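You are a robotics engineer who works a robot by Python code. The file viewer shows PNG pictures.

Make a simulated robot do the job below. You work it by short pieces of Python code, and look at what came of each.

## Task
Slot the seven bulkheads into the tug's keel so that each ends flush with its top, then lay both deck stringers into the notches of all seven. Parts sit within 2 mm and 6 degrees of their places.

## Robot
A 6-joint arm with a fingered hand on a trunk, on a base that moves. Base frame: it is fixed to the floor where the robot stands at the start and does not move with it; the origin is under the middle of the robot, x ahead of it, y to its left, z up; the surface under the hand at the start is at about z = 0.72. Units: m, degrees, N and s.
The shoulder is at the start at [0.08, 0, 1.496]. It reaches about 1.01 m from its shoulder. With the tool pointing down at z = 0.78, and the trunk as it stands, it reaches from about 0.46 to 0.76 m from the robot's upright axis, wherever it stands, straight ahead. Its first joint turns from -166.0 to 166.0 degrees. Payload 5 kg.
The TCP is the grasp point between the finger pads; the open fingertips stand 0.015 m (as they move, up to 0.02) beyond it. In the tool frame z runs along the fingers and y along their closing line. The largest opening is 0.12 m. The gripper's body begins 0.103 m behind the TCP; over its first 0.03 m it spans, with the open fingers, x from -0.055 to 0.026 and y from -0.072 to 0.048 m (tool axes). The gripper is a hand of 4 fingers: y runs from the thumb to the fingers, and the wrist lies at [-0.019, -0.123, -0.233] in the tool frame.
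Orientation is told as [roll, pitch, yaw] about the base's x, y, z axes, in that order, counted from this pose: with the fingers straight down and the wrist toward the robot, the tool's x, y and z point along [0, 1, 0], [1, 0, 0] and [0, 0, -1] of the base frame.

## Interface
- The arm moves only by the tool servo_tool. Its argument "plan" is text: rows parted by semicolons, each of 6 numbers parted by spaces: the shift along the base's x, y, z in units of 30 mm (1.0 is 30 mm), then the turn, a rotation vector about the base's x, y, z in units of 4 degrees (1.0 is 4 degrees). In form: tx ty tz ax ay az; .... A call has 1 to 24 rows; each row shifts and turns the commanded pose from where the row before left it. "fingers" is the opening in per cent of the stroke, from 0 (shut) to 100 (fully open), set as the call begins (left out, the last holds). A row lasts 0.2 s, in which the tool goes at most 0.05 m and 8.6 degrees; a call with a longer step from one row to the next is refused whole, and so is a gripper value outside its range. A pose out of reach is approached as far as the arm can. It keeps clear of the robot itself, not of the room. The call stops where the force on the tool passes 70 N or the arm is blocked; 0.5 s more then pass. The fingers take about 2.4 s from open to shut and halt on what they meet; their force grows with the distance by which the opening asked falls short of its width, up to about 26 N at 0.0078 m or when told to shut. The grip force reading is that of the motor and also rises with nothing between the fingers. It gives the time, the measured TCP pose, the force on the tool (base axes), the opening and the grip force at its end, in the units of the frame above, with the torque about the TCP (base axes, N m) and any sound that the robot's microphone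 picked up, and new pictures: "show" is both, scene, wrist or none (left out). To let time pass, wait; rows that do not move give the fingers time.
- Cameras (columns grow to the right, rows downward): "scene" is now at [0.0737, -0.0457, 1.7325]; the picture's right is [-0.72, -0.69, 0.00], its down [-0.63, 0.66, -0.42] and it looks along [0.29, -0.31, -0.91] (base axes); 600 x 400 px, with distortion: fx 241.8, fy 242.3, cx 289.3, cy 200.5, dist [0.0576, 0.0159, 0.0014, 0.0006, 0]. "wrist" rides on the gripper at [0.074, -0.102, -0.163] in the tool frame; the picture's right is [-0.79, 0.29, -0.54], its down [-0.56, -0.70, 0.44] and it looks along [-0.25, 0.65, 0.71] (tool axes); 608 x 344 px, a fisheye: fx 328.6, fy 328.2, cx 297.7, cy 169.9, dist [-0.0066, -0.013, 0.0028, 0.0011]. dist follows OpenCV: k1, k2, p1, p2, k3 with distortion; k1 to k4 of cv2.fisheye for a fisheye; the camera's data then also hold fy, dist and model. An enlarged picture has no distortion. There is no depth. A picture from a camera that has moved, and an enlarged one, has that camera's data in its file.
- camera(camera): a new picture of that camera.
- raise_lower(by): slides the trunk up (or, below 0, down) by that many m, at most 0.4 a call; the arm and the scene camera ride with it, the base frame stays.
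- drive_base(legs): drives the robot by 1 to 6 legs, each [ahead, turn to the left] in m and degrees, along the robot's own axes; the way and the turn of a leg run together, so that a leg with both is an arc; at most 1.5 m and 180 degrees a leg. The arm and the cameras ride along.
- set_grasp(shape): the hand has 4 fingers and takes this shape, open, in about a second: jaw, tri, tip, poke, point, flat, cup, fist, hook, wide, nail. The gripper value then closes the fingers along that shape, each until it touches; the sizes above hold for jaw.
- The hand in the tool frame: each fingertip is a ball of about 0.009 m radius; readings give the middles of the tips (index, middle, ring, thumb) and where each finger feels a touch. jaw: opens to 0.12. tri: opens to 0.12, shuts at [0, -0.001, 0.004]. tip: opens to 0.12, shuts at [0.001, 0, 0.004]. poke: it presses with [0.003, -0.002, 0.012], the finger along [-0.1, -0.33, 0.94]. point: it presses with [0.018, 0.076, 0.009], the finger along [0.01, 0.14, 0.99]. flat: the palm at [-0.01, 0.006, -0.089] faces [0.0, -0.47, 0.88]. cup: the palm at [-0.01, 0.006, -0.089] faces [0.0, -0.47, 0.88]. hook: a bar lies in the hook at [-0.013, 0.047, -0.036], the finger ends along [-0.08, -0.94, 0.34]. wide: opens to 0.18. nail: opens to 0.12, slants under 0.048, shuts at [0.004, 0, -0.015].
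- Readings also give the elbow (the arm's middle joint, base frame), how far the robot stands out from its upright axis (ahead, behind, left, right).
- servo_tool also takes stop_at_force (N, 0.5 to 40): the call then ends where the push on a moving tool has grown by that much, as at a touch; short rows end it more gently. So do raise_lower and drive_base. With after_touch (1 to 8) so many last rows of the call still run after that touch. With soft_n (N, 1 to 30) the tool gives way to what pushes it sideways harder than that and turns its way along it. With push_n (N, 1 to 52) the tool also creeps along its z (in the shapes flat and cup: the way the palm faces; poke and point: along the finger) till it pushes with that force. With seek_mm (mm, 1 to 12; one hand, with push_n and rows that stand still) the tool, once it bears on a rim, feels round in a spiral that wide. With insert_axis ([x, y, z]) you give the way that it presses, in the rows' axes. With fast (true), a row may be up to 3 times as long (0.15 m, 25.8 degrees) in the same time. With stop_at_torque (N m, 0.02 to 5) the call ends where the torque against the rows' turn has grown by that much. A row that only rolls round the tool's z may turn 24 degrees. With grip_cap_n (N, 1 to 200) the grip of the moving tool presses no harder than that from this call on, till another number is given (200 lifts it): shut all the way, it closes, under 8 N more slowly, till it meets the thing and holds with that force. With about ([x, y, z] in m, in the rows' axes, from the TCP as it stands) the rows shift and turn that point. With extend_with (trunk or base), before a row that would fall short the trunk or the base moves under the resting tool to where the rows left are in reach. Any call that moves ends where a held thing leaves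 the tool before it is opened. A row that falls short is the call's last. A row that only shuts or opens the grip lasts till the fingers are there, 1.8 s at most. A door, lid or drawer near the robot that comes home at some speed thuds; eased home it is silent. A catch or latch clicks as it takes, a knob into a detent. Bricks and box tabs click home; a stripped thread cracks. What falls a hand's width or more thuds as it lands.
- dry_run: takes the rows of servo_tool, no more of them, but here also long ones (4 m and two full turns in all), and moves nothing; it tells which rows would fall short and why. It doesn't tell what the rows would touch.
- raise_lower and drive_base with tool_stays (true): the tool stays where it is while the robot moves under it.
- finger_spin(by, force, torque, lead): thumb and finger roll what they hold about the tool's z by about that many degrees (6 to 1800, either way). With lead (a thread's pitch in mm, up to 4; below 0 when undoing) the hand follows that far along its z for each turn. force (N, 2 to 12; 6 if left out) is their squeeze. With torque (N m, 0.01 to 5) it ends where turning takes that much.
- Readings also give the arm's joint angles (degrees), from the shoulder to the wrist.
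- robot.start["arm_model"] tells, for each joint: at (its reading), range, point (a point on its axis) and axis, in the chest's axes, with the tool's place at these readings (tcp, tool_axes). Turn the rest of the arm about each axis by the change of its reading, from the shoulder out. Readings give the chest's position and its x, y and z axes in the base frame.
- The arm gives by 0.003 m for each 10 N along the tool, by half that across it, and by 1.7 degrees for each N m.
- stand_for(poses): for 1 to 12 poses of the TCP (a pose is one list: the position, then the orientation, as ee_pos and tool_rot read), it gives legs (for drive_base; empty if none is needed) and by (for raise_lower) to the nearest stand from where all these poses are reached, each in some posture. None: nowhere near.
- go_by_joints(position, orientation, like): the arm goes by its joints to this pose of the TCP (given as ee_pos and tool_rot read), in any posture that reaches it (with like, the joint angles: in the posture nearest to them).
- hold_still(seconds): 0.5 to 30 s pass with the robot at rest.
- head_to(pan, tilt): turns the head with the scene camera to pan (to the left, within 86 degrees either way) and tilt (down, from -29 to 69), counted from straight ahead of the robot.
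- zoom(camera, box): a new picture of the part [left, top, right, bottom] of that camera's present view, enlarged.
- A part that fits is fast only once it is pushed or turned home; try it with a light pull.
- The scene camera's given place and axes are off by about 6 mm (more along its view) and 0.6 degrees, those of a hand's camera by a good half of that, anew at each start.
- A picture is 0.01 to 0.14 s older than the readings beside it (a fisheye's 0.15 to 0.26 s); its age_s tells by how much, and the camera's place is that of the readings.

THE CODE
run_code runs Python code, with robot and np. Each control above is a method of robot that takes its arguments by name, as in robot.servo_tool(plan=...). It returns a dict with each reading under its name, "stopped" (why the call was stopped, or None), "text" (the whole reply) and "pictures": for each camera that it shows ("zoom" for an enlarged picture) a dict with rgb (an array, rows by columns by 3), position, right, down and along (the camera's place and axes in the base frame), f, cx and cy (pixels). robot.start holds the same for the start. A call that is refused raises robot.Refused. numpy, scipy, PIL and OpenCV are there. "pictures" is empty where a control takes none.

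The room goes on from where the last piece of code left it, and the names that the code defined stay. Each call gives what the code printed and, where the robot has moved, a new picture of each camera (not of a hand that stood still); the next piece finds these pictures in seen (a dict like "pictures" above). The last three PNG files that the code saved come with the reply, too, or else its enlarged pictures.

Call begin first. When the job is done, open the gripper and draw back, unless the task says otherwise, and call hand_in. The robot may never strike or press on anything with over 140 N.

Request:
begin()

```text
The code runs in /workdir/runs/start0.
clock: 0.0
ee_pos: [0.4969, -0.1383, 1.051]
tool_rot: [0.1, 0.1, 0.0]
force: [0.8, 0.0, -0.2]
moment: [0.01, 0.01, 0.01]
grip_width: 0.1196
gripper_force: 0.0
shape: jaw
fingertips: [[0.008, 0.0679, 0.0037], [-0.0138, 0.0694, 0.0058], [-0.0352, 0.069, -0.0001], [-0.0002, -0.0692, 0.0019]]
joint angles: [28.2, 1.9, 0.0, 129.1, 16.7, -97.0, -21.1]
elbow: [0.124, -0.0225, 1.0898]
trunk travel left (down, up): [-0.775, 0.065]
robot x, y, heading: [0.0019, -0.0032, 0.1]
stands out: [0.589, 0.296, 0.338, 0.338]
chest position: [-0.0004, 0.0004, 1.4961]
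chest axes: [[1.0, 0.0, -0.0001], [0.0, 1.0, 0.0], [0.0001, 0.0, 1.0]]
head pan, tilt: [-46.3, 65.0]
at 0 s; pictures: scene, wrist
```

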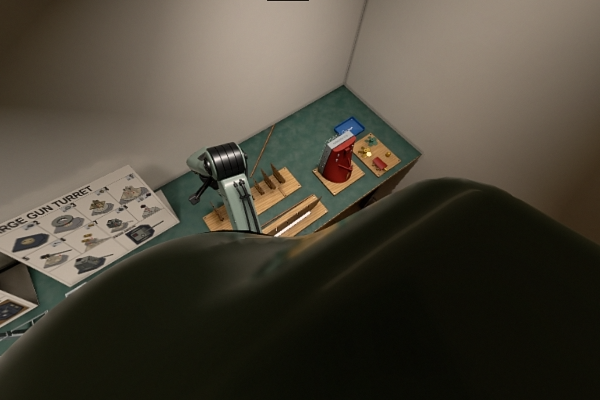

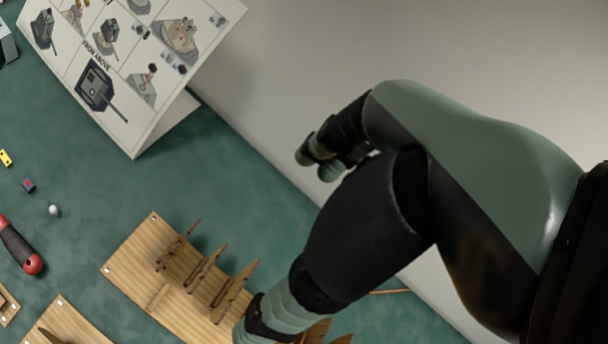

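```python
import json
for k,v in robot.start.items():
    if k!='pictures': print(k, v)
for c,p in robot.start['pictures'].items():
    print(c,{k:v for k,v in p.items() if k!='rgb'})
r=robot.zoom(camera='scene',box=[190,110,400,250])
print(r['text'])
print({k:v for k,v in r['pictures']['zoom'].items() if k!='rgb'}, r['pictures']['zoom']['rgb'].shape)
```

```text
stopped None
text clock: 0.0
ee_pos: [0.4969, -0.1383, 1.051]
tool_rot: [0.1, 0.1, 0.0]
force: [0.8, 0.0, -0.2]
moment: [0.01, 0.01, 0.01]
grip_width: 0.1196
gripper_force: 0.0
shape: jaw
fingertips: [[0.008, 0.0679, 0.0037], [-0.0138, 0.0694, 0.0058], [-0.0352, 0.069, -0.0001], [-0.0002, -0.0692, 0.0019]]
joint angles: [28.2, 1.9, 0.0, 129.1, 16.7, -97.0, -21.1]
elbow: [0.124, -0.0225, 1.0898]
trunk travel left (down, up): [-0.775, 0.065]
robot x, y, heading: [0.0019, -0.0032, 0.1]
stands out: [0.589, 0.296, 0.338, 0.338]
chest position: [-0.0004, 0.0004, 1.4961]
chest axes: [[1.0, 0.0, -0.0001], [0.0, 1.0, 0.0], [0.0001, 0.0, 1.0]]
head pan, tilt: [-46.3, 65.0]
clock 0.0
ee_pos [0.4969, -0.1383, 1.051]
tool_rot [0.1, 0.1, 0.0]
force [0.8, 0.0, -0.2]
moment [0.01, 0.01, 0.01]
grip_width 0.1196
gripper_force 0.0
shape jaw
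fingertips [[0.008, 0.0679, 0.0037], [-0.0138, 0.0694, 0.0058], [-0.0352, 0.069, -0.0001], [-0.0002, -0.0692, 0.0019]]
joint angles [28.2, 1.9, 0.0, 129.1, 16.7, -97.0, -21.1]
elbow [0.124, -0.0225, 1.0898]
trunk travel left (down, up) [-0.775, 0.065]
robot x, y, heading [0.0019, -0.0032, 0.1]
stands out [0.589, 0.296, 0.338, 0.338]
chest position [-0.0004, 0.0004, 1.4961]
chest axes [[1.0, 0.0, -0.0001], [0.0, 1.0, 0.0], [0.0001, 0.0, 1.0]]
head pan, tilt [-46.3, 65.0]
arm_model {'at': [28.24, 1.86, 0.0, 129.06, 16.67, -97.0, -21.09], 'range': [[-164.0, 164.0], [-66.0, 124.0], [0.0, 0.0], [2.0, 147.0], [-164.0, 164.0], [-115.0, 115.0], [-172.0, 172.0]], 'point': [[0.0799, 0.0001, 0.1051], [0.0799, 0.0001, 0.0001], [0.0834, -0.0018, -0.122], [0.1257, -0.0245, -0.4056], [0.2204, -0.0754, -0.3636], [0.3742, -0.158, -0.2122], [0.4164, -0.1581, -0.268]], 'axis': [[0.0001, 0.0, -1.0], [-0.4732, -0.881, 0.0], [0.0, 0.0, 0.0], [-0.4732, -0.881, 0.0], [0.6656, -0.3575, 0.6551], [-0.2878, -0.9329, -0.2167], [0.6023, -0.0004, -0.7982]], 'slides': [False, False, False, False, False, False, False], 'tcp': [0.4973, -0.1387, -0.4451], 'tool_axes': [[0.0006, 1.0, -0.0001], [1.0, -0.0006, 0.0006], [0.0006, -0.0001, -1.0]]}
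scene {'position': array([ 0.0737, -0.0457,  1.7325]), 'right': array([-0.723 , -0.6908,  0.    ]), 'down': array([-0.6261,  0.6553, -0.4225]), 'along': array([ 0.2918, -0.3055, -0.9064]), 'f': 241.8, 'cx': 289.3, 'cy': 200.5, 'fy': 242.3, 'dist': array([0.0576, 0.0159, 0.0014, 0.0006, 0.    ]), 'model': 'radial', 'age_s': 0.03}
wrist {'position': array([ 0.3938, -0.065 ,  1.2126]), 'right': array([ 0.2854, -0.7898,  0.543 ]), 'down': array([-0.7012, -0.5583, -0.4435]), 'along': array([ 0.6534, -0.2541, -0.7131]), 'f': 328.6, 'cx': 297.7, 'cy': 169.9, 'fy': 328.2, 'dist': array([-0.0066, -0.013 ,  0.0028,  0.0011]), 'model': 'fisheye', 'age_s': 0.175}
2.85 times; it has an f, cx and cy of its own
{'position': array([ 0.0737, -0.0457,  1.7325]), 'right': array([-0.723 , -0.6908,  0.    ]), 'down': array([-0.6261,  0.6553, -0.4225]), 'along': array([ 0.2918, -0.3055, -0.9064]), 'f': 688.6, 'cx': 284.4, 'cy': 255.3, 'age_s': 0.03} (396, 600, 3)
at 0 s; pictures: 002_zoom.png
```

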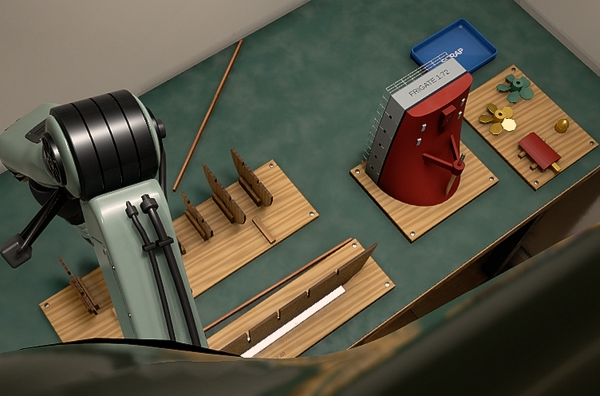

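```python
r=robot.head_to(pan=-10,tilt=55)
print(r['text'])
from PIL import Image
Image.fromarray(r['pictures']['scene']['rgb']).resize((1200,800),Image.LANCZOS).save('a.png')
```

```text
clock: 1.4
ee_pos: [0.4969, -0.1383, 1.051]
tool_rot: [0.1, 0.1, 0.0]
force: [-0.1, 0.3, 0.1]
moment: [0.0, 0.0, -0.02]
grip_width: 0.1196
gripper_force: 0.0
shape: jaw
fingertips: [[0.008, 0.0679, 0.0037], [-0.0138, 0.0694, 0.0058], [-0.0352, 0.069, -0.0001], [-0.0002, -0.0692, 0.0019]]
joint angles: [28.2, 1.9, 0.0, 129.1, 16.7, -97.0, -21.1]
elbow: [0.124, -0.0225, 1.0898]
trunk travel left (down, up): [-0.775, 0.065]
robot x, y, heading: [0.0019, -0.0032, 0.1]
stands out: [0.589, 0.296, 0.338, 0.338]
chest position: [-0.0004, 0.0004, 1.4961]
chest axes: [[1.0, 0.0, 0.0], [0.0, 1.0, 0.0001], [0.0, -0.0001, 1.0]]
head pan, tilt: [-10.1, 55.0]
at 1 s; pictures: scene, wrist, a.png
```

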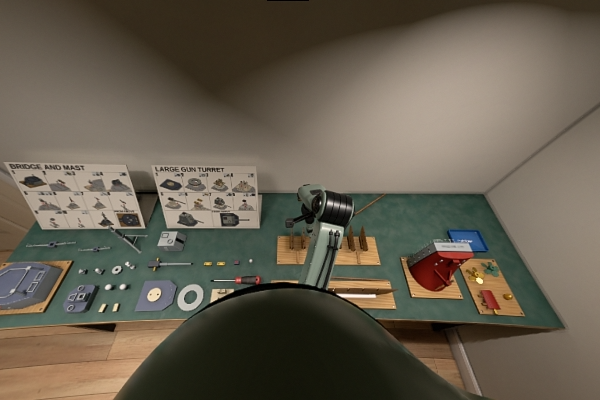

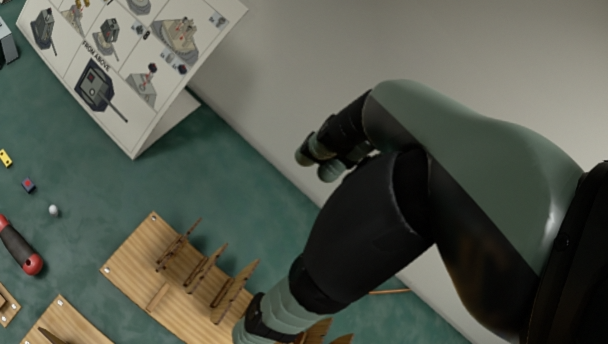

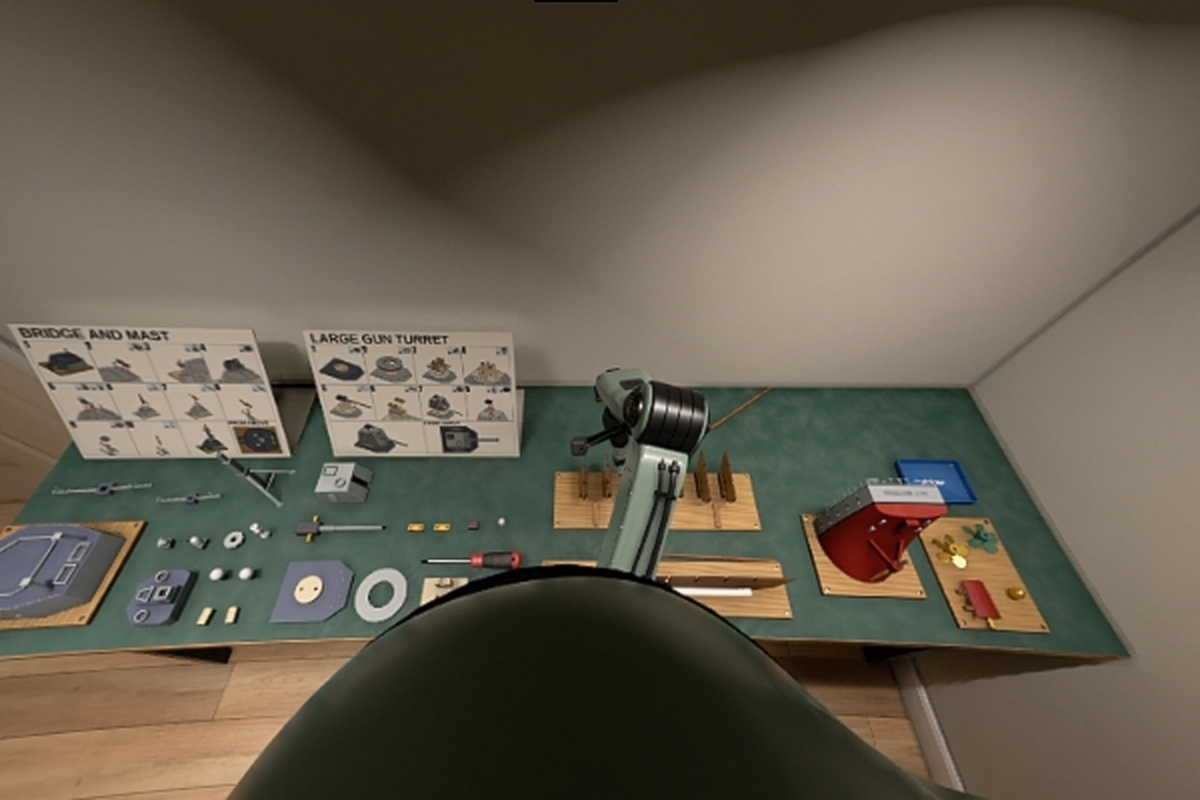

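```python
import cv2, pickle, os
from scipy.spatial.transform import Rotation as Rot
from PIL import Image, ImageDraw
R0=np.array([[0,1,0],[1,0,0],[0,0,-1.]]).T
def Rof(rpy): return Rot.from_euler('xyz',rpy,degrees=True).as_matrix()@R0
def rpyof(R): return Rot.from_matrix(R@R0.T).as_euler('xyz',degrees=True)
def camR(p):
    M=np.array([p['right'],p['down'],p['along']],float).T
    u,s,vt=np.linalg.svd(M); return u@vt
def Kof(p): return np.array([[p['f'],0,p['cx']],[0,p.get('fy',p['f']),p['cy']],[0,0,1.]])
def raycam(p,uv):
    uv=np.array(uv,float).reshape(-1,1,2)
    m=p.get('model')
    if m=='fisheye': n=cv2.fisheye.undistortPoints(uv,Kof(p),np.array(p['dist'],float))
    elif m=='radial': n=cv2.undistortPoints(uv,Kof(p),np.array(p['dist'],float))
    else: n=(uv-np.array([p['cx'],p['cy']]))/p['f']
    n=n.reshape(-1,2); d=np.c_[n,np.ones(len(n))]
    return d/np.linalg.norm(d,axis=1)[:,None]
def ray(p,uv): return raycam(p,uv)@camR(p).T
def onz(p,uv,z):
    d=ray(p,uv); o=np.array(p['position']); t=(z-o[2])/d[:,2]
    return o+d*t[:,None]
def proj(p,X):
    X=np.array(X,float).reshape(-1,3); c=(X-np.array(p['position']))@camR(p)
    m=p.get('model')
    if m=='fisheye': return cv2.fisheye.projectPoints(c.reshape(-1,1,3),np.zeros(3),np.zeros(3),Kof(p),np.array(p['dist'],float))[0].reshape(-1,2)
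    if m=='radial': return cv2.projectPoints(c,np.zeros(3),np.zeros(3),Kof(p),np.array(p['dist'],float))[0].reshape(-1,2)
    return c[:,:2]/c[:,2:]*p['f']+np.array([p['cx'],p['cy']])
np.set_printoptions(precision=4,suppress=True,linewidth=150)
p=seen['scene']
print({k:v for k,v in p.items() if k!='rgb'})
print(onz(p,np.array([[555,473],[757,473],[761,529],[554,529],[791,618],[781,563],[543,563],[1130,657],[971,388],[0,657],[772,388],[712,428]])/2,0.72))
```

```text
{'position': array([ 0.1043, -0.0132,  1.7445]), 'right': array([-0.1745, -0.9847,  0.    ]), 'down': array([-0.8071,  0.1431, -0.5728]), 'along': array([ 0.564 , -0.0999, -0.8197]), 'f': 241.8, 'cx': 289.3, 'cy': 200.5, 'fy': 242.3, 'dist': array([0.0576, 0.0159, 0.0014, 0.0006, 0.    ]), 'model': 'radial', 'age_s': 0.016}
[[ 0.6171 -0.048   0.72  ]
 [ 0.537  -0.5101  0.72  ]
 [ 0.4099 -0.4668  0.72  ]
 [ 0.4853 -0.0263  0.72  ]
 [ 0.2358 -0.4529  0.72  ]
 [ 0.3359 -0.4784  0.72  ]
 [ 0.418   0.0066  0.72  ]
 [ 0.1033 -0.9957  0.72  ]
 [ 0.6768 -1.1216  0.72  ]
 [ 0.4514  0.9533  0.72  ]
 [ 0.7622 -0.6419  0.72  ]
 [ 0.6716 -0.449   0.72  ]]
at 1 s; pictures: none, as the robot has not moved
```

```python
r=robot.head_to(pan=85,tilt=45); a=r['pictures']['scene']['rgb']
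r=robot.head_to(pan=-85,tilt=45); b=r['pictures']['scene']['rgb']
Image.fromarray(np.vstack([a,b])).save('a.png')
r=robot.head_to(pan=-20,tilt=55)
```

```text
at 8 s; pictures: scene, wrist, a.png
```

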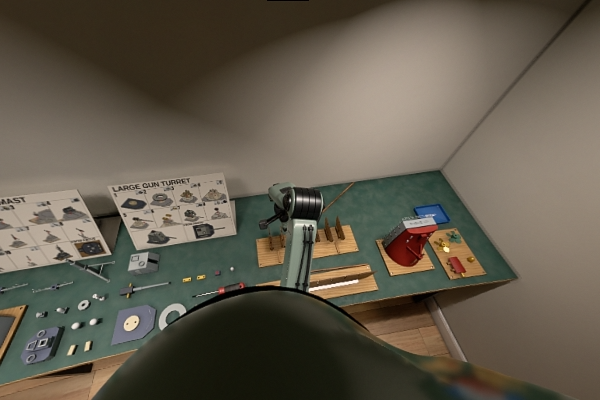

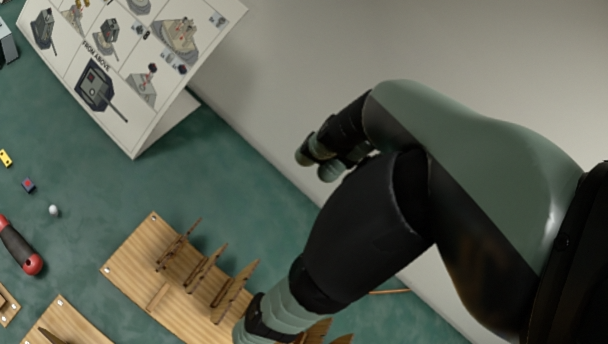

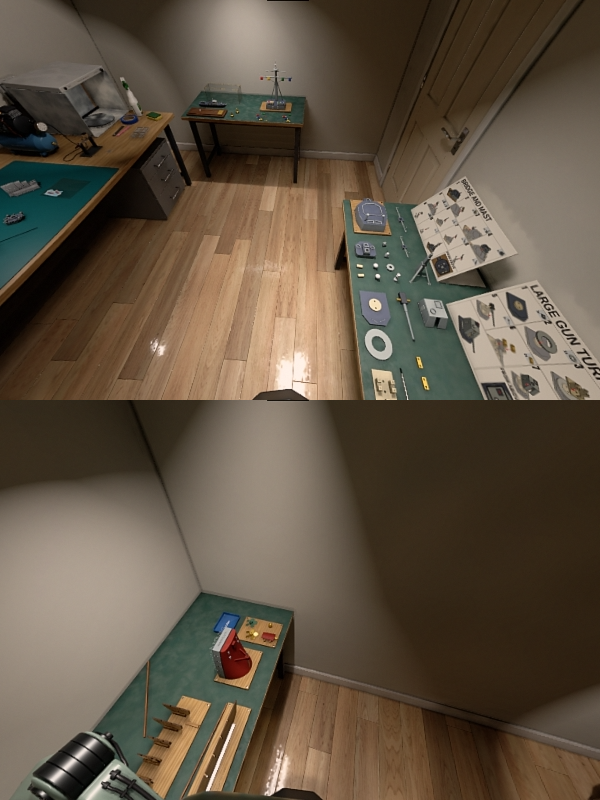

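```python
r=robot.drive_base(legs=[[-0.2,0]])
print(r['text'])
r=robot.head_to(pan=-25,tilt=55)
r=robot.zoom(camera='scene',box=[220,170,400,290])
```

```text
clock: 10.1
ee_pos: [0.2979, -0.1413, 1.049]
tool_rot: [0.0, 0.1, -0.4]
force: [0.2, -0.2, -1.4]
moment: [0.01, -0.01, 0.0]
grip_width: 0.1198
gripper_force: 0.1
shape: jaw
fingertips: [[0.008, 0.0679, 0.0037], [-0.0138, 0.0694, 0.0058], [-0.0352, 0.069, -0.0001], [-0.0002, -0.0692, 0.0019]]
joint angles: [28.2, 1.9, 0.0, 129.1, 16.7, -97.0, -21.1]
elbow: [-0.0751, -0.0268, 1.0902]
trunk travel left (down, up): [-0.775, 0.065]
robot x, y, heading: [-0.1999, 0.003, -0.1]
stands out: [0.591, 0.296, 0.338, 0.338]
chest position: [-0.1983, -0.0002, 1.4951]
chest axes: [[1.0, -0.0039, -0.002], [0.0039, 1.0, 0.0], [0.002, 0.0, 1.0]]
head pan, tilt: [-20.0, 55.1]
at 11 s; pictures: scene, wrist, 011_zoom.png
```

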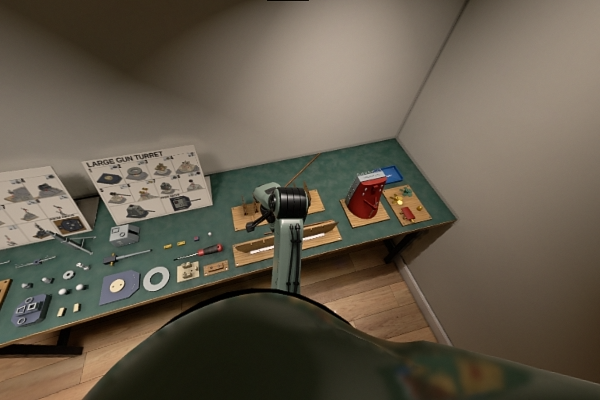

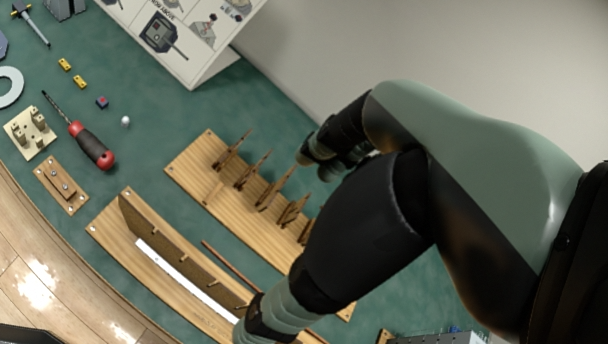

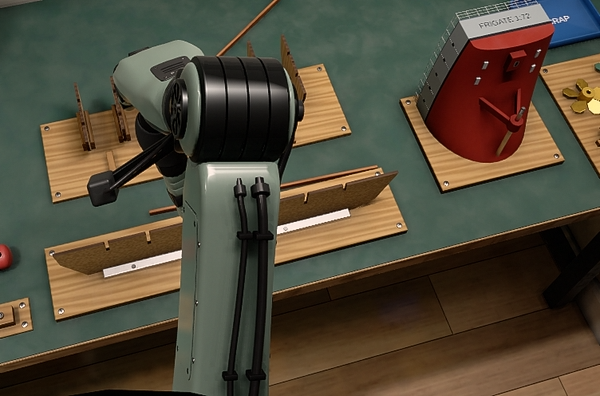

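```python
S={}
def upd(r):
    S['r']=r; S['p']=np.array(r['ee_pos'],float); S['R']=Rof(r['tool_rot']); return r
def brief(r):
    return f"t={r['clock']} pos={r['ee_pos']} rot={r['tool_rot']} F={r['force']} M={r['moment']} w={r['grip_width']} gf={r['gripper_force']} q={r['joint angles']} stop={r['stopped']}"
def rows_for(dp,rv,step=0.03,astep=6,n=None):
    if n is None: n=int(max(1,np.ceil(np.linalg.norm(dp)/step),np.ceil(np.linalg.norm(rv)/astep)))
    return [np.r_[dp/n/0.03,rv/n/4]]*n
def plan(rows): return '; '.join(' '.join(f'{x:.5f}' for x in row) for row in rows)
def servo(rows,**kw):
    return upd(robot.servo_tool(plan=plan(rows),**kw))
def delta(pos=None,R=None):
    dp=np.zeros(3) if pos is None else np.array(pos,float)-S['p']
    if R is not None and np.shape(R)==(3,): R=Rof(R)
    rv=np.zeros(3) if R is None else Rot.from_matrix(R@S['R'].T).as_rotvec(degrees=True)
    return dp,rv
def move(pos=None,R=None,step=0.03,astep=6,**kw):
    dp,rv=delta(pos,R); rows=rows_for(dp,rv,step,astep)
    while len(rows)>24:
        r=servo(rows[:24],**{k:v for k,v in kw.items() if k!='show'}); rows=rows[24:]
        if r['stopped']: return r
    return servo(rows,**kw)
def rel(d,rv=(0,0,0),step=0.03,astep=6,**kw):
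    return servo(rows_for(np.array(d,float),np.array(rv,float),step,astep),**kw)
def dry(pos=None,R=None):
    dp,rv=delta(pos,R); rows=rows_for(dp,rv,n=12)
    return robot.dry_run(plan=plan(rows))['text']
r=upd(robot.hold_still(seconds=0.5))
print(dry([0.3,0.22,1.08],[0,0,30]))
r=move([0.3,0.22,1.08],[0,0,30]); print(r['text'])
r=robot.zoom(camera='scene',box=[225,175,350,275])
```

```text
every row is in reach
fingertips at the last pose, as now bent (base frame): [[0.356, 0.262, 1.076], [0.368, 0.243, 1.075], [0.379, 0.224, 1.08], [0.241, 0.186, 1.077]]
clock: 14.8
ee_pos: [0.3001, 0.2195, 1.0771]
tool_rot: [0.0, 0.0, 30.4]
force: [0.0, 0.1, -0.3]
moment: [-0.02, -0.05, -0.01]
grip_width: 0.1198
gripper_force: 0.0
shape: jaw
fingertips: [[0.008, 0.0679, 0.0037], [-0.0138, 0.0694, 0.0058], [-0.0352, 0.069, -0.0001], [-0.0002, -0.0692, 0.0019]]
joint angles: [-23.6, 7.0, 0.0, 128.2, 4.2, -98.4, -4.9]
elbow: [-0.0376, 0.0357, 1.0947]
joints allow a turn about the tool's z of: [60.0, -60.0]
trunk travel left (down, up): [-0.775, 0.065]
robot x, y, heading: [-0.1998, 0.003, -0.1]
stands out: [0.596, 0.296, 0.338, 0.338]
chest position: [-0.2018, -0.0021, 1.4955]
chest axes: [[1.0, -0.0039, 0.0001], [0.0039, 1.0, 0.0004], [-0.0001, -0.0004, 1.0]]
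head pan, tilt: [-25.1, 55.1]
at 15 s; pictures: scene, wrist, 016_zoom.png
```

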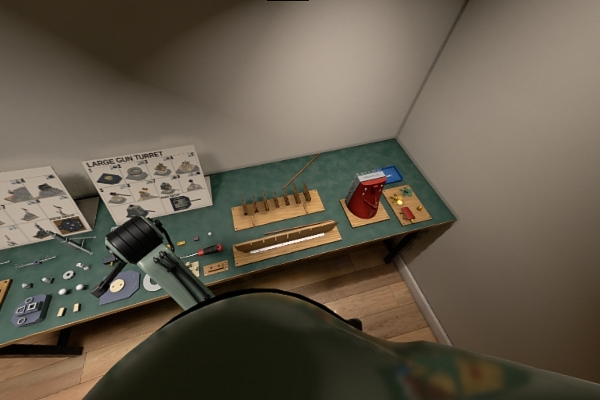

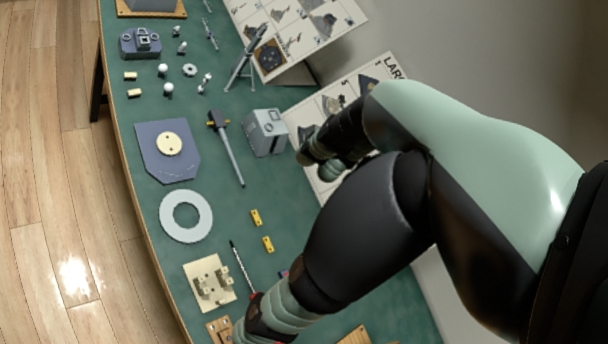

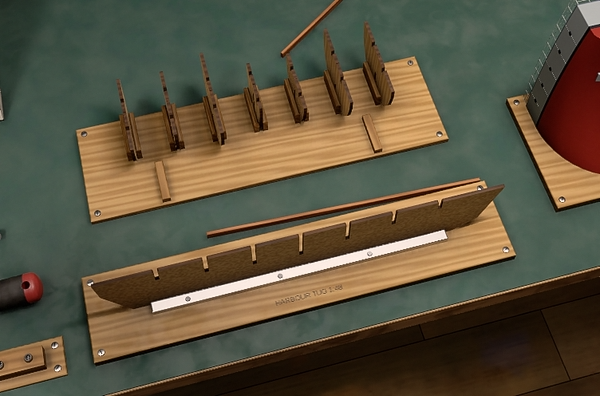

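```python
def zoom(cam,box):
    return robot.zoom(camera=cam,box=[float(b) for b in box])['pictures']['zoom']
z1=zoom('scene',[228,215,348,275])
z2=zoom('scene',[228,175,328,235])
z3=zoom('scene',[260,140,360,205])
```

```text
at 15 s; pictures: 018_zoom.png, 019_zoom.png, 020_zoom.png
```

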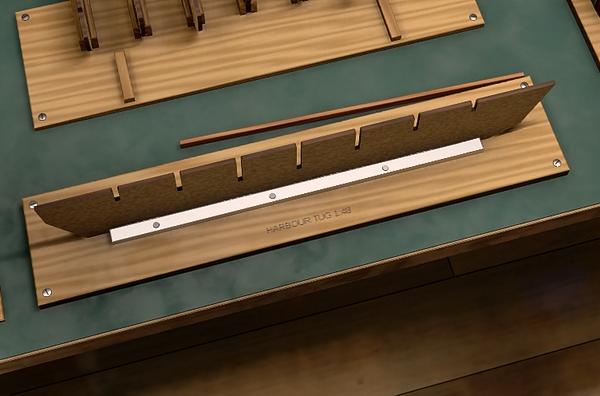

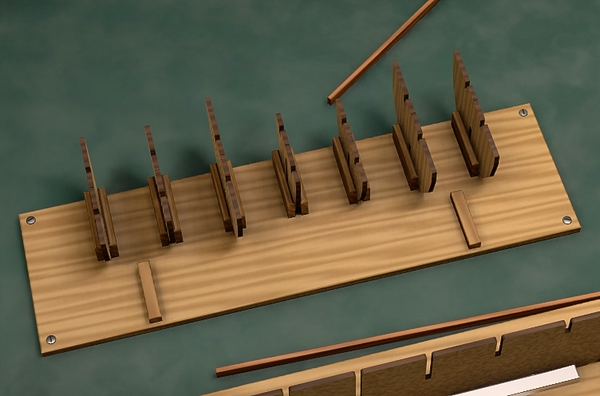

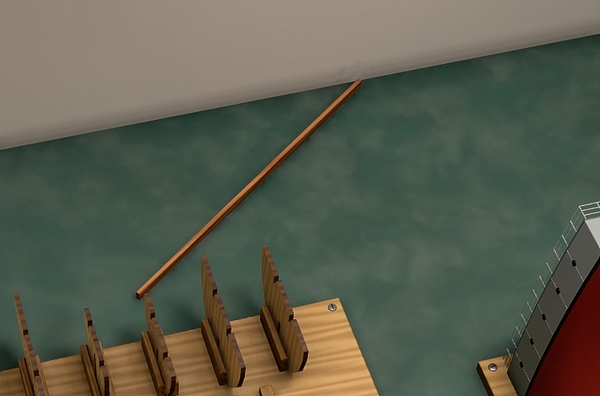

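```python
print('keel board',onz(z1,[[23,199],[38,306],[569,171],[531,75]],0.73))
print('rack',onz(z2,[[19,213],[42,351],[581,229],[529,103]],0.73))
print('stringer1',onz(z1,[[181,143],[523,74]],0.727))
print('stringer2',onz(z3,[[138,295],[359,81]],0.725))
print('rail',onz(z1,[[111,235],[482,144]],0.74))
for z in (0.78,0.79,0.80): print('keel top',z,onz(z1,[[35,206],[115,188],[298,143],[475,100],[554,82]],z))
print(robot.stand_for(poses=[[0.35,-0.05,0.8,0,0,80],[0.28,-0.42,0.8,0,0,80],[0.55,-0.1,0.8,0,0,80],[0.5,-0.45,0.8,0,0,80]]))
print(robot.stand_for(poses=[[0.35,-0.05,0.8,0,0,-100],[0.28,-0.42,0.8,0,0,-100],[0.55,-0.1,0.8,0,0,-100],[0.5,-0.45,0.8,0,0,-100]]))
```

```text
keel board [[ 0.425   0.0019  0.73  ]
 [ 0.3243  0.0206  0.73  ]
 [ 0.238  -0.4589  0.73  ]
 [ 0.3401 -0.4805  0.73  ]]
rack [[ 0.6232 -0.0533  0.73  ]
 [ 0.4911 -0.0305  0.73  ]
 [ 0.4092 -0.4691  0.73  ]
 [ 0.5429 -0.4939  0.73  ]]
stringer1 [[ 0.4179 -0.1485  0.727 ]
 [ 0.3456 -0.4754  0.727 ]]
stringer2 [[ 0.6239 -0.3379  0.725 ]
 [ 0.7735 -0.6454  0.725 ]]
rail [[ 0.354  -0.0579  0.74  ]
 [ 0.292  -0.397   0.74  ]]
keel top 0.78 [[ 0.3884 -0.0071  0.78  ]
 [ 0.375  -0.0748  0.78  ]
 [ 0.3466 -0.236   0.78  ]
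 [ 0.3175 -0.399   0.78  ]
 [ 0.3029 -0.4735  0.78  ]]
keel top 0.79 [[ 0.3833 -0.0074  0.79  ]
 [ 0.37   -0.0744  0.79  ]
 [ 0.342  -0.2339  0.79  ]
 [ 0.3131 -0.3952  0.79  ]
 [ 0.2987 -0.4689  0.79  ]]
keel top 0.8 [[ 0.3782 -0.0076  0.8   ]
 [ 0.3651 -0.0739  0.8   ]
 [ 0.3373 -0.2318  0.8   ]
 [ 0.3088 -0.3914  0.8   ]
 [ 0.2945 -0.4644  0.8   ]]
{'stopped': None, 'text': 'legs: [[0.0, -51.3], [0.4802, 0.0], [0.0, 51.3]]\nby: 0.0', 'legs': [[0.0, -51.3], [0.4802, 0.0], [0.0, 51.3]], 'by': 0.0, 'pictures': {}}
{'stopped': None, 'text': 'legs: [[0.375, 0.0]]\nby: 0.0', 'legs': [[0.375, 0.0]], 'by': 0.0, 'pictures': {}}
at 15 s; pictures: scene, wrist
```

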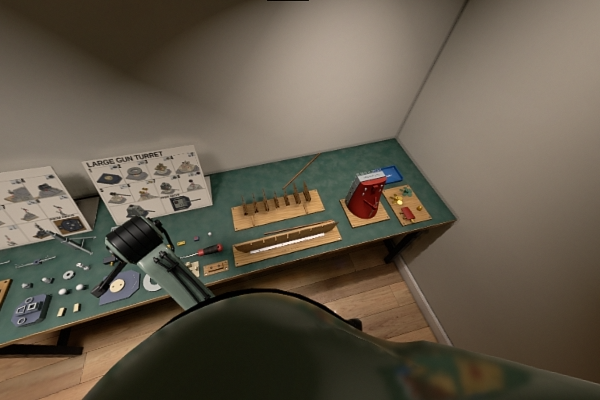

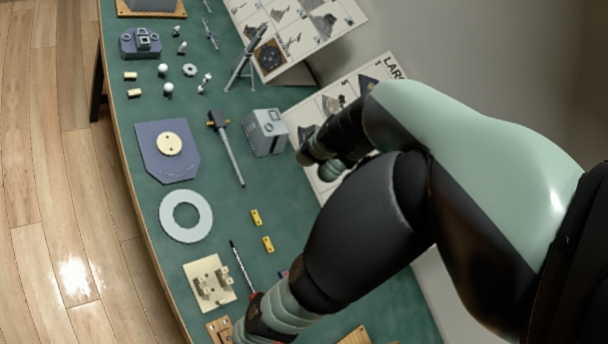

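```python
AM=robot.start['arm_model']
at=np.array(AM['at']); rng=np.array(AM['range']); PT=np.array(AM['point']); AX=np.array(AM['axis'])
T0p=np.array(AM['tcp']); T0R=np.array(AM['tool_axes']).T
def fk(q):
    R=np.eye(3); t=np.zeros(3); pts=[]
    for i in range(7):
        pts.append(R@PT[i]+t)
        if i==2: continue
        Ri=Rot.from_rotvec(AX[i]/np.linalg.norm(AX[i])*np.radians(q[i]-at[i])).as_matrix()
        t=R@(PT[i]-Ri@PT[i])+t; R=R@Ri
    return R@T0p+t,R@T0R,np.array(pts)
from scipy.optimize import least_squares
idx=[0,1,3,4,5,6]
def ik(pos,R,base,q0=None):
    # base=(x,y,heading,chestz)
    Rb=Rot.from_euler('z',base[2],degrees=True).as_matrix(); o=np.array([base[0],base[1],base[3]])
    pc=Rb.T@(np.array(pos)-o); Rc=Rb.T@R
    q0=np.array([0,20,0,90,0,-70,0.]) if q0 is None else np.array(q0,float)
    def f(x):
        q=np.zeros(7); q[idx]=x; p,Rr,_=fk(q)
        return np.r_[(p-pc)*100,Rot.from_matrix(Rr@Rc.T).as_rotvec()*20]
    s=least_squares(f,np.clip(q0[idx],rng[idx,0]+1e-3,rng[idx,1]-1e-3),bounds=(rng[idx,0],rng[idx,1]))
    q=np.zeros(7); q[idx]=s.x
    return q,np.linalg.norm(s.fun),(Rb@fk(q)[2][3]+o)
print(fk(S['r']['joint angles'])[0]+S['r']['chest position'],S['p'])
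nB=np.array([np.cos(np.radians(-10.2)),np.sin(np.radians(-10.2)),0]); lB=np.array([-nB[1],nB[0],0])
def nl(X): X=np.array(X); return np.c_[np.atleast_2d(X)@nB,np.atleast_2d(X)@lB]
print(nl([[0.37,-0.0744,0],[0.2987,-0.4689,0],[0.3131,-0.3952,0],[0.6232,-0.0533,0],[0.4092,-0.4691,0],[0.6239,-0.3379,0],[0.7735,-0.6454,0]]))
def W(n,l,z): return nB*n+lB*l+np.array([0,0,z])
for yaw in (80,-100):
  for bn,bl,cz in [(-0.15,-0.17,1.4),(-0.1,-0.17,1.45),(-0.1,-0.25,1.45)]:
    b=W(bn,bl,0); base=(b[0],b[1],-10,cz); print(yaw,bn,bl,cz)
    for n,l,z in [(0.377,-0.0,0.79),(0.377,-0.34,0.79),(0.377,-0.17,0.9),(0.58,0.0,0.79),(0.58,-0.34,0.79),(0.58,-0.34,0.9)]:
        q,e,el=ik(W(n,l,z),Rof([0,0,yaw]),base,[0,20,0,90,0,-70,0]); print('  ',(n,l,z),q.round(0),round(e,2),nl(el).round(2),el[2].round(2))
```

```text
[0.2995 0.2192 1.0771] [0.3001 0.2195 1.0771]
[[ 0.3773 -0.0077]
 [ 0.377  -0.4086]
 [ 0.3781 -0.3335]
 [ 0.6228  0.0579]
 [ 0.4858 -0.3892]
 [ 0.6739 -0.2221]
 [ 0.8756 -0.4982]]
80 -0.15 -0.17 1.4
   (0.377, -0.0, 0.79) [ -6.  13.   0.  86.  37. -93. -81.] 0.0 [[ 0.06 -0.16]] 1.01
   (0.377, -0.34, 0.79) [  32.   25.    0.   67.   33. -111. -116.] 0.0 [[ 0.11 -0.28]] 1.05
   (0.377, -0.17, 0.9) [  15.   15.    0.   99.   42. -115.  -86.] 1.53 [[ 0.07 -0.21]] 1.02
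   (0.58, 0.0, 0.79) [  -4.   55.    0.   12.   40.  -67. -102.] 1.22 [[ 0.28 -0.14]] 1.2
   (0.58, -0.34, 0.79) [  23.   56.    0.   12.   33.  -76. -123.] 4.43 [[ 0.26 -0.31]] 1.21
   (0.58, -0.34, 0.9) [  24.   64.    0.   12.   33.  -89. -118.] 1.66 [[ 0.28 -0.32]] 1.26
80 -0.1 -0.17 1.45
   (0.377, -0.0, 0.79) [ -6.   6.   0.  87.  37. -88. -84.] 0.0 [[ 0.06 -0.16]] 1.05
   (0.377, -0.34, 0.79) [  35.   19.    0.   68.   31. -108. -121.] 0.0 [[ 0.12 -0.27]] 1.08
   (0.377, -0.17, 0.9) [  17.    9.    0.  101.   40. -115.  -91.] 0.27 [[ 0.08 -0.2 ]] 1.05
   (0.58, 0.0, 0.79) [  -4.   50.    0.   12.   41.  -65. -105.] 0.21 [[ 0.32 -0.14]] 1.22
   (0.58, -0.34, 0.79) [  25.   52.    0.   12.   33.  -75. -126.] 3.54 [[ 0.29 -0.31]] 1.23
   (0.58, -0.34, 0.9) [  25.   60.    0.   12.   33.  -89. -121.] 0.27 [[ 0.32 -0.33]] 1.28
80 -0.1 -0.25 1.45
   (0.377, -0.0, 0.79) [-17.   8.   0.  84.  36. -81. -76.] 0.0 [[ 0.07 -0.22]] 1.05
   (0.377, -0.34, 0.79) [  27.   13.    0.   77.   34. -106. -112.] 0.0 [[ 0.09 -0.31]] 1.06
   (0.377, -0.17, 0.9) [   6.    7.    0.  104.   40. -110.  -82.] 0.0 [[ 0.07 -0.26]] 1.05
   (0.58, 0.0, 0.79) [-12.  50.   0.  12.  42. -60. -99.] 0.82 [[ 0.31 -0.18]] 1.22
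   (0.58, -0.34, 0.79) [  19.   51.    0.   12.   35.  -75. -122.] 1.96 [[ 0.3  -0.36]] 1.22
   (0.58, -0.34, 0.9) [  19.   46.    0.   40.   35.  -98. -108.] 0.0 [[ 0.28 -0.35]] 1.19
-100 -0.15 -0.17 1.4
   (0.377, -0.0, 0.79) [ -34.   20.    0.   75.  -33. -114.  115.] 0.0 [[ 0.07 -0.07]] 1.03
   (0.377, -0.34, 0.79) [  7.   7.   0.  93. -37. -94.  79.] 0.0 [[ 0.02 -0.18]] 1.0
   (0.377, -0.17, 0.9) [ -16.    9.    0.  107.  -42. -115.   85.] 2.12 [[ 0.03 -0.14]] 1.0
   (0.58, 0.0, 0.79) [-24.  55.   0.  12. -33. -80. 123.] 2.48 [[ 0.26 -0.02]] 1.2
   (0.58, -0.34, 0.79) [  5.  43.   0.  35. -38. -78.  94.] 0.0 [[ 0.24 -0.19]] 1.13
   (0.58, -0.34, 0.9) [  5.  40.   0.  60. -37. -95.  80.] 0.0 [[ 0.22 -0.19]] 1.11
-100 -0.1 -0.17 1.45
   (0.377, -0.0, 0.79) [ -38.   14.    0.   75.  -31. -111.  122.] 0.0 [[ 0.09 -0.09]] 1.06
   (0.377, -0.34, 0.79) [  7.  -0.   0.  93. -37. -88.  82.] 0.0 [[ 0.02 -0.17]] 1.04
   (0.377, -0.17, 0.9) [ -18.    3.    0.  108.  -40. -115.   91.] 0.82 [[ 0.03 -0.15]] 1.05
   (0.58, 0.0, 0.79) [-26.  51.   0.  12. -33. -79. 127.] 1.68 [[ 0.28 -0.02]] 1.22
   (0.58, -0.34, 0.79) [  5.  34.   0.  44. -38. -77.  94.] 0.0 [[ 0.24 -0.19]] 1.13
   (0.58, -0.34, 0.9) [  5.  31.   0.  68. -37. -94.  81.] 0.0 [[ 0.22 -0.19]] 1.12
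-100 -0.1 -0.25 1.45
   (0.377, -0.0, 0.79) [ -44.   23.    0.   62.  -27. -111.  131.] 0.0 [[ 0.12 -0.11]] 1.09
   (0.377, -0.34, 0.79) [ -5.  -0.   0.  93. -37. -95.  92.] 0.0 [[ 0.02 -0.25]] 1.04
   (0.377, -0.17, 0.9) [ -28.    4.    0.  105.  -38. -115.  101.] 2.77 [[ 0.04 -0.22]] 1.05
   (0.58, 0.0, 0.79) [-32.  52.   0.  12. -30. -78. 131.] 3.8 [[ 0.27 -0.07]] 1.23
   (0.58, -0.34, 0.79) [ -3.  33.   0.  45. -37. -82. 100.] 0.0 [[ 0.24 -0.24]] 1.13
   (0.58, -0.34, 0.9) [ -3.  30.   0.  69. -37. -99.  87.] 0.0 [[ 0.22 -0.24]] 1.12
at 15 s; pictures: none, as the robot has not moved
```

```python
import itertools,time
t0=time.time()
res=[]
for yaw in (80,-100):
  for bn,dl,cz in itertools.product([-0.1,-0.07,-0.04,-0.01],[0.06,0.12],[1.40,1.45,1.5,1.55]):
    bl=-0.17+(-dl if yaw==80 else dl)
    b=W(bn,bl,0); base=(b[0],b[1],-10,cz); qs=[];es=[]
    for n,l,z in [(0.377,-0.0,0.79),(0.377,-0.34,0.79),(0.377,-0.17,0.78),(0.377,-0.0,0.87),(0.377,-0.34,0.87),(0.377,-0.17,0.87),(0.58,0.0,0.78),(0.58,-0.34,0.78)]:
        q,e,el=ik(W(n,l,z),Rof([0,0,yaw]),base,[0,20,0,70,35*np.sign(yaw),-80,-90*np.sign(yaw)]); qs.append(q); es.append(e)
    qs=np.array(qs)
    if max(es)<0.05: print(yaw,bn,round(bl,2),cz,'q2 min',qs[:,1].min().round(),'q4',qs[:,3].min().round(),qs[:,3].max().round(),'q6',qs[:,5].min().round())
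print(time.time()-t0)
```

```text
80 -0.01 -0.29 1.5 q2 min -8.0 q4 31.0 106.0 q6 -113.0
-100 -0.04 -0.05 1.5 q2 min -9.0 q4 37.0 107.0 q6 -114.0
-100 -0.01 -0.05 1.5 q2 min -13.0 q4 49.0 111.0 q6 -115.0
-100 -0.01 -0.05 1.55 q2 min -13.0 q4 24.0 102.0 q6 -108.0
20.732195615768433
at 15 s; pictures: none, as the robot has not moved
```

```python
r=upd(robot.drive_base(legs=[[0,-10],[0.14,0]])); print(r['text'])
print(dry(W(0.45,-0.1,0.95),[0,0,-10]))
print(dry(W(0.50,-0.1,0.92),[0,0,-100]))
```

```text
clock: 17.4
ee_pos: [0.471, 0.1018, 1.0775]
tool_rot: [-0.1, 0.0, 20.1]
force: [-0.3, -0.1, 0.4]
moment: [0.04, 0.06, 0.01]
grip_width: 0.1198
gripper_force: 0.0
shape: jaw
fingertips: [[0.008, 0.0679, 0.0037], [-0.0138, 0.0694, 0.0058], [-0.0352, 0.069, -0.0001], [-0.0002, -0.0692, 0.0019]]
joint angles: [-23.5, 7.0, 0.0, 128.3, 4.3, -98.4, -5.0]
elbow: [0.1022, -0.0176, 1.0992]
trunk travel left (down, up): [-0.775, 0.065]
robot x, y, heading: [-0.062, -0.0269, -10.2]
stands out: [0.598, 0.296, 0.338, 0.338]
chest position: [-0.0604, -0.0253, 1.4966]
chest axes: [[0.9838, -0.1794, -0.0015], [0.1794, 0.9838, 0.0], [0.0015, -0.0003, 1.0]]
head pan, tilt: [-25.0, 55.1]
every row is in reach
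fingertips at the last pose, as now bent (base frame): [[0.493, -0.181, 0.947], [0.49, -0.203, 0.946], [0.486, -0.225, 0.951], [0.357, -0.165, 0.948]]
every row is in reach
fingertips at the last pose, as now bent (base frame): [[0.47, -0.255, 0.917], [0.448, -0.252, 0.916], [0.427, -0.249, 0.921], [0.486, -0.119, 0.918]]
at 17 s; pictures: scene, wrist
```

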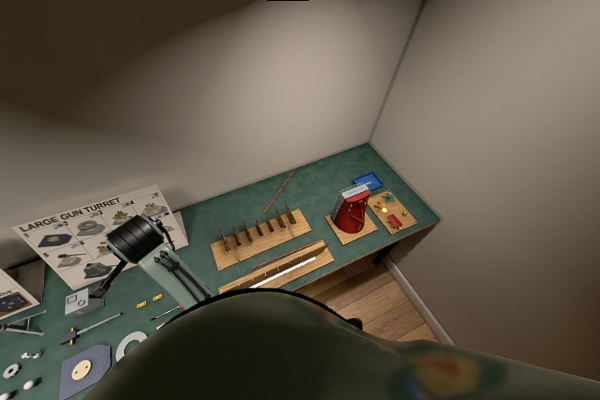

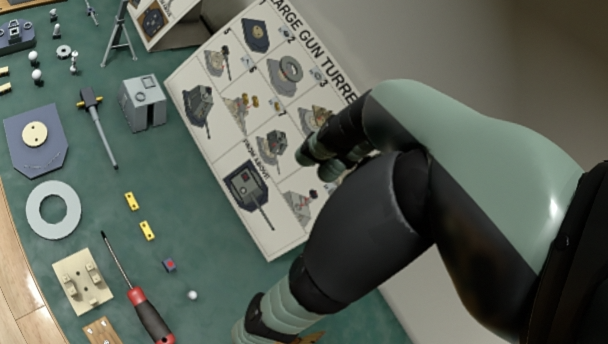

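```python
r=move(W(0.48,-0.05,1.0),[0,0,-10]); print(brief(r))
r=move(W(0.50,-0.1,0.92),[0,0,-100]); print(r['text'])
```

```text
t=19.7 pos=[0.4635, -0.1324, 1.0007] rot=[0.1, -0.2, -10.2] F=[-0.1, 0.1, 0.2] M=[-0.04, 0.02, -0.02] w=0.1198 gf=0.0 q=[5.5, -1.8, 0.0, 123.5, 3.5, -84.7, -4.9] stop=None
clock: 23.1
ee_pos: [0.4732, -0.1887, 0.9195]
tool_rot: [0.2, 0.2, -100.0]
force: [0.3, 0.1, -0.4]
moment: [0.02, -0.01, 0.0]
grip_width: 0.1198
gripper_force: 0.1
shape: jaw
fingertips: [[0.008, 0.0679, 0.0037], [-0.0138, 0.0694, 0.0058], [-0.0352, 0.069, -0.0001], [-0.0002, -0.0692, 0.0019]]
joint angles: [-7.3, 11.7, 0.0, 92.8, -38.2, -105.6, 86.8]
elbow: [0.1348, -0.0463, 1.1047]
joints allow a turn about the tool's z of: [20.0, -190.0]
trunk travel left (down, up): [-0.775, 0.065]
robot x, y, heading: [-0.0622, -0.0269, -10.2]
stands out: [0.646, 0.296, 0.338, 0.338]
chest position: [-0.0618, -0.0253, 1.4956]
chest axes: [[0.9838, -0.1794, -0.0004], [0.1794, 0.9838, 0.0], [0.0004, -0.0001, 1.0]]
head pan, tilt: [-25.1, 55.1]
at 23 s; pictures: scene, wrist
```

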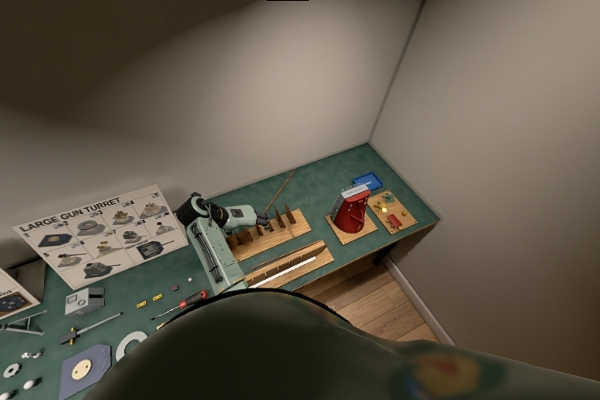

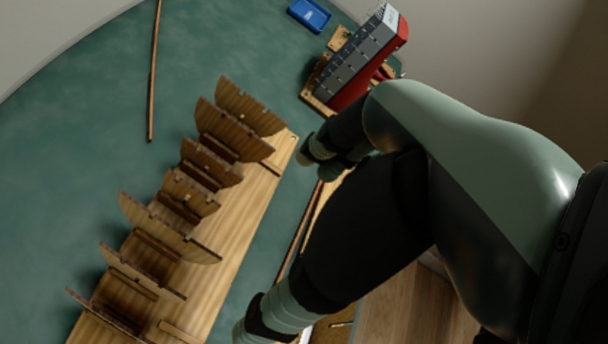

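```python
LOG=[]
def wz(box,tag=''):
    z=zoom('wrist',box); z['tcp']=S['p'].copy(); z['R']=S['R'].copy(); z['tag']=tag; LOG.append(z); return z
a=wz([150,65,330,185]); b=wz([100,150,260,270]); c=wz([50,230,220,344])
for z in (a,b,c): print({k:v for k,v in z.items() if k not in('rgb','R')}, z['rgb'].shape)
```

```text
{'position': array([ 0.5623, -0.0996,  1.0824]), 'right': array([-0.8297, -0.1489,  0.538 ]), 'down': array([-0.4284,  0.7877, -0.4427]), 'along': array([-0.3579, -0.5978, -0.7173]), 'f': 1004.3, 'cx': 505.1, 'cy': 458.6, 'age_s': 0.178, 'tcp': array([ 0.4732, -0.1887,  0.9195]), 'tag': ''} (608, 608, 3)
{'position': array([ 0.5623, -0.0996,  1.0824]), 'right': array([-0.8297, -0.1489,  0.538 ]), 'down': array([-0.4284,  0.7877, -0.4427]), 'along': array([-0.3579, -0.5978, -0.7173]), 'f': 1008.1, 'cx': 724.0, 'cy': 155.4, 'age_s': 0.178, 'tcp': array([ 0.4732, -0.1887,  0.9195]), 'tag': ''} (608, 608, 3)
{'position': array([ 0.5623, -0.0996,  1.0824]), 'right': array([-0.8297, -0.1489,  0.538 ]), 'down': array([-0.4284,  0.7877, -0.4427]), 'along': array([-0.3579, -0.5978, -0.7173]), 'f': 705.5, 'cx': 779.9, 'cy': -37.4, 'age_s': 0.178, 'tcp': array([ 0.4732, -0.1887,  0.9195]), 'tag': ''} (608, 608, 3)
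at 23 s; pictures: 031_zoom.png, 032_zoom.png, 033_zoom.png
```

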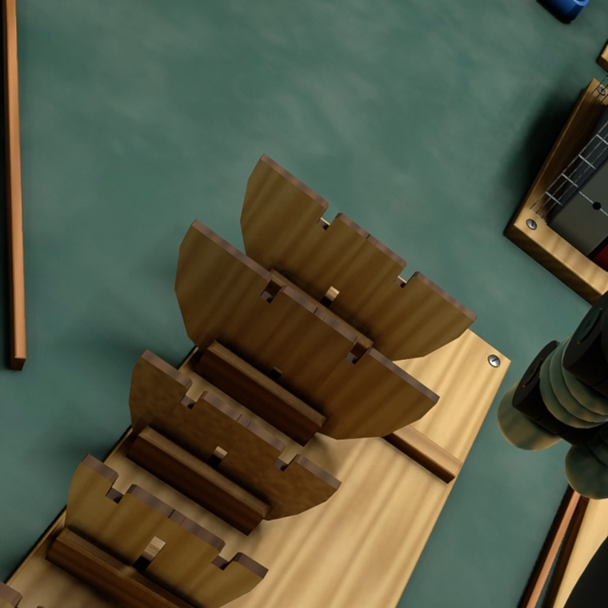

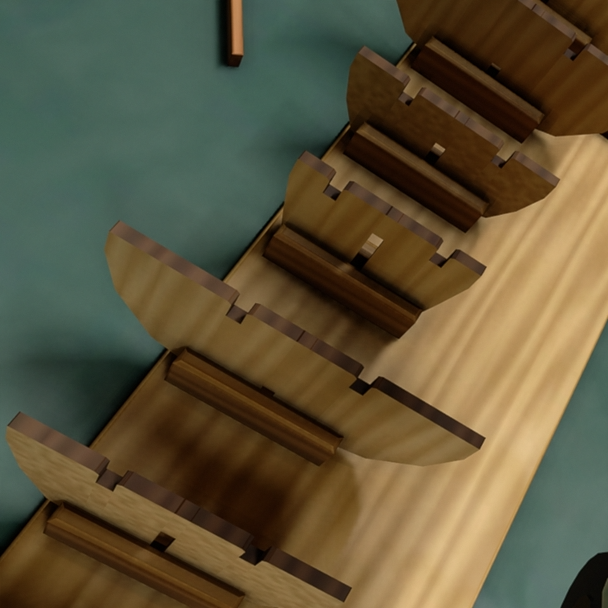

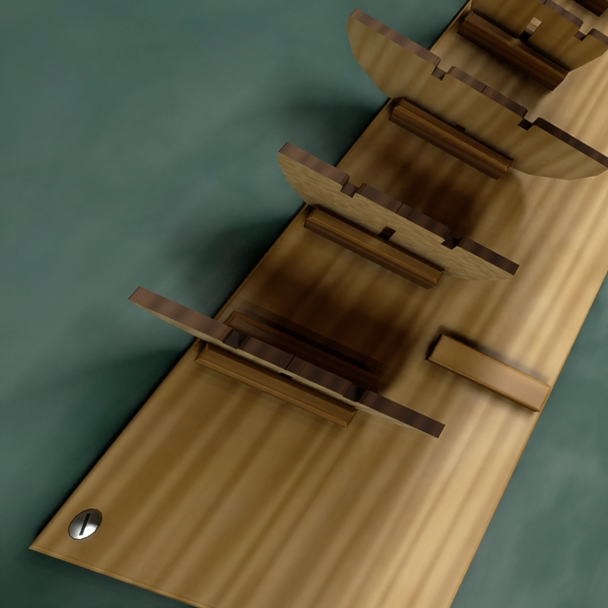

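```python
def wcam():
    p=robot.camera(camera='wrist')['pictures']['wrist']; p['tcp']=S['p'].copy(); p['R']=S['R'].copy(); S['w']=p; return p
def look(X,half=40,tag='',p=None):
    p=S['w'] if p is None else p
    u,v=proj(p,X)[0]
    u=np.clip(u,half,608-half); v=np.clip(v,half,344-half)
    return wz([u-half,v-half,u+half,v+half],tag)
t0=time.time(); p=wcam(); print(time.time()-t0)
t0=time.time(); z=look(W(0.58,-0.2,0.77),30); print(time.time()-t0, z['f'], z['rgb'].shape)
Rc=S['R'].T@camR(p); tc=S['R'].T@(p['position']-S['p']); print(Rc,tc)
p0=robot.start['pictures']['wrist']; Rs=Rof(robot.start['tool_rot']); print(Rs.T@camR(p0), Rs.T@(p0['position']-np.array(robot.start['ee_pos'])))
```

```text
1.489952802658081
1.4868943691253662 2268.1 (608, 608, 3)
[[-0.7893 -0.5602 -0.2511]
 [ 0.2888 -0.6998  0.6534]
 [-0.5418  0.4432  0.7142]] [ 0.0728 -0.1038 -0.1623]
[[-0.7888 -0.5591 -0.2554]
 [ 0.2845 -0.7004  0.6546]
 [-0.5448  0.4437  0.7115]] [ 0.0736 -0.1034 -0.1613]
at 23 s; pictures: 035_zoom.png
```

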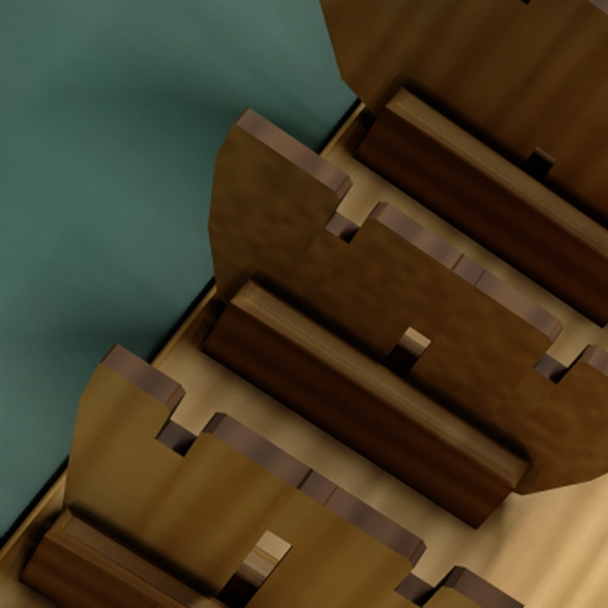

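```python
SCR=np.vstack([onz(z1,[[33,205],[47,292],[557,163],[524,86]],0.73),onz(z2,[[30,220],[51,340],[567,220],[523,113]],0.73),onz(z1,[[156,225],[272,196],[385,168]],0.74)])
print(nl(SCR))
HM=np.zeros((344,608),np.uint8)
cv2.fillPoly(HM,[np.array([[288,160],[300,125],[365,80],[400,72],[608,150],[608,344],[225,344],[235,300],[285,262],[310,215],[325,190]])],1)
def vis(p,X,m=14):
    c=(np.array(X)-p['position'])@camR(p)
    if c[2]<0.05: return False
    u,v=proj(p,X)[0]
    return m<u<608-m and m<v<344-m and not HM[int(v),int(u)]
VIEWS=[]
def capture():
    p=wcam(); V={'p':p,'z':{}}
    for i,X in enumerate(SCR):
        if vis(p,X): V['z'][i]=look(X,28)
    VIEWS.append(V); return V
def sheet(ims,name='a.png',cols=4,size=300):
    n=len(ims); rows=(n+cols-1)//cols
    o=Image.new('RGB',(cols*size,rows*size))
    for i,im in enumerate(ims): o.paste(Image.fromarray(im).resize((size,size),Image.LANCZOS),((i%cols)*size,(i//cols)*size))
    o.save(name)
V=capture(); print(V['z'].keys())
r=move(W(0.48,0.08,0.90),[0,0,-100]); print(brief(r))
V2=capture(); print(V2['z'].keys())
sheet([z['rgb'] for V in VIEWS for z in V['z'].values()])
```

```text
[[ 0.4098  0.0692]
 [ 0.3259  0.0685]
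 [ 0.3259 -0.4019]
 [ 0.4101 -0.4018]
 [ 0.6135  0.0499]
 [ 0.4966  0.0488]
 [ 0.4973 -0.3811]
 [ 0.6127 -0.3813]
 [ 0.3576 -0.0342]
 [ 0.3578 -0.1399]
 [ 0.3578 -0.2457]]
dict_keys([6, 7])
t=25.0 pos=[0.4879, -0.0037, 0.8999] rot=[-0.1, -0.1, -99.9] F=[0.0, 0.3, -0.2] M=[-0.01, 0.0, -0.05] w=0.1198 gf=0.0 q=[-29.0, 17.3, 0.0, 81.7, -35.5, -114.3, 108.0] stop=None
dict_keys([3, 4, 5, 6, 7])
at 25 s; pictures: scene, wrist, a.png
```

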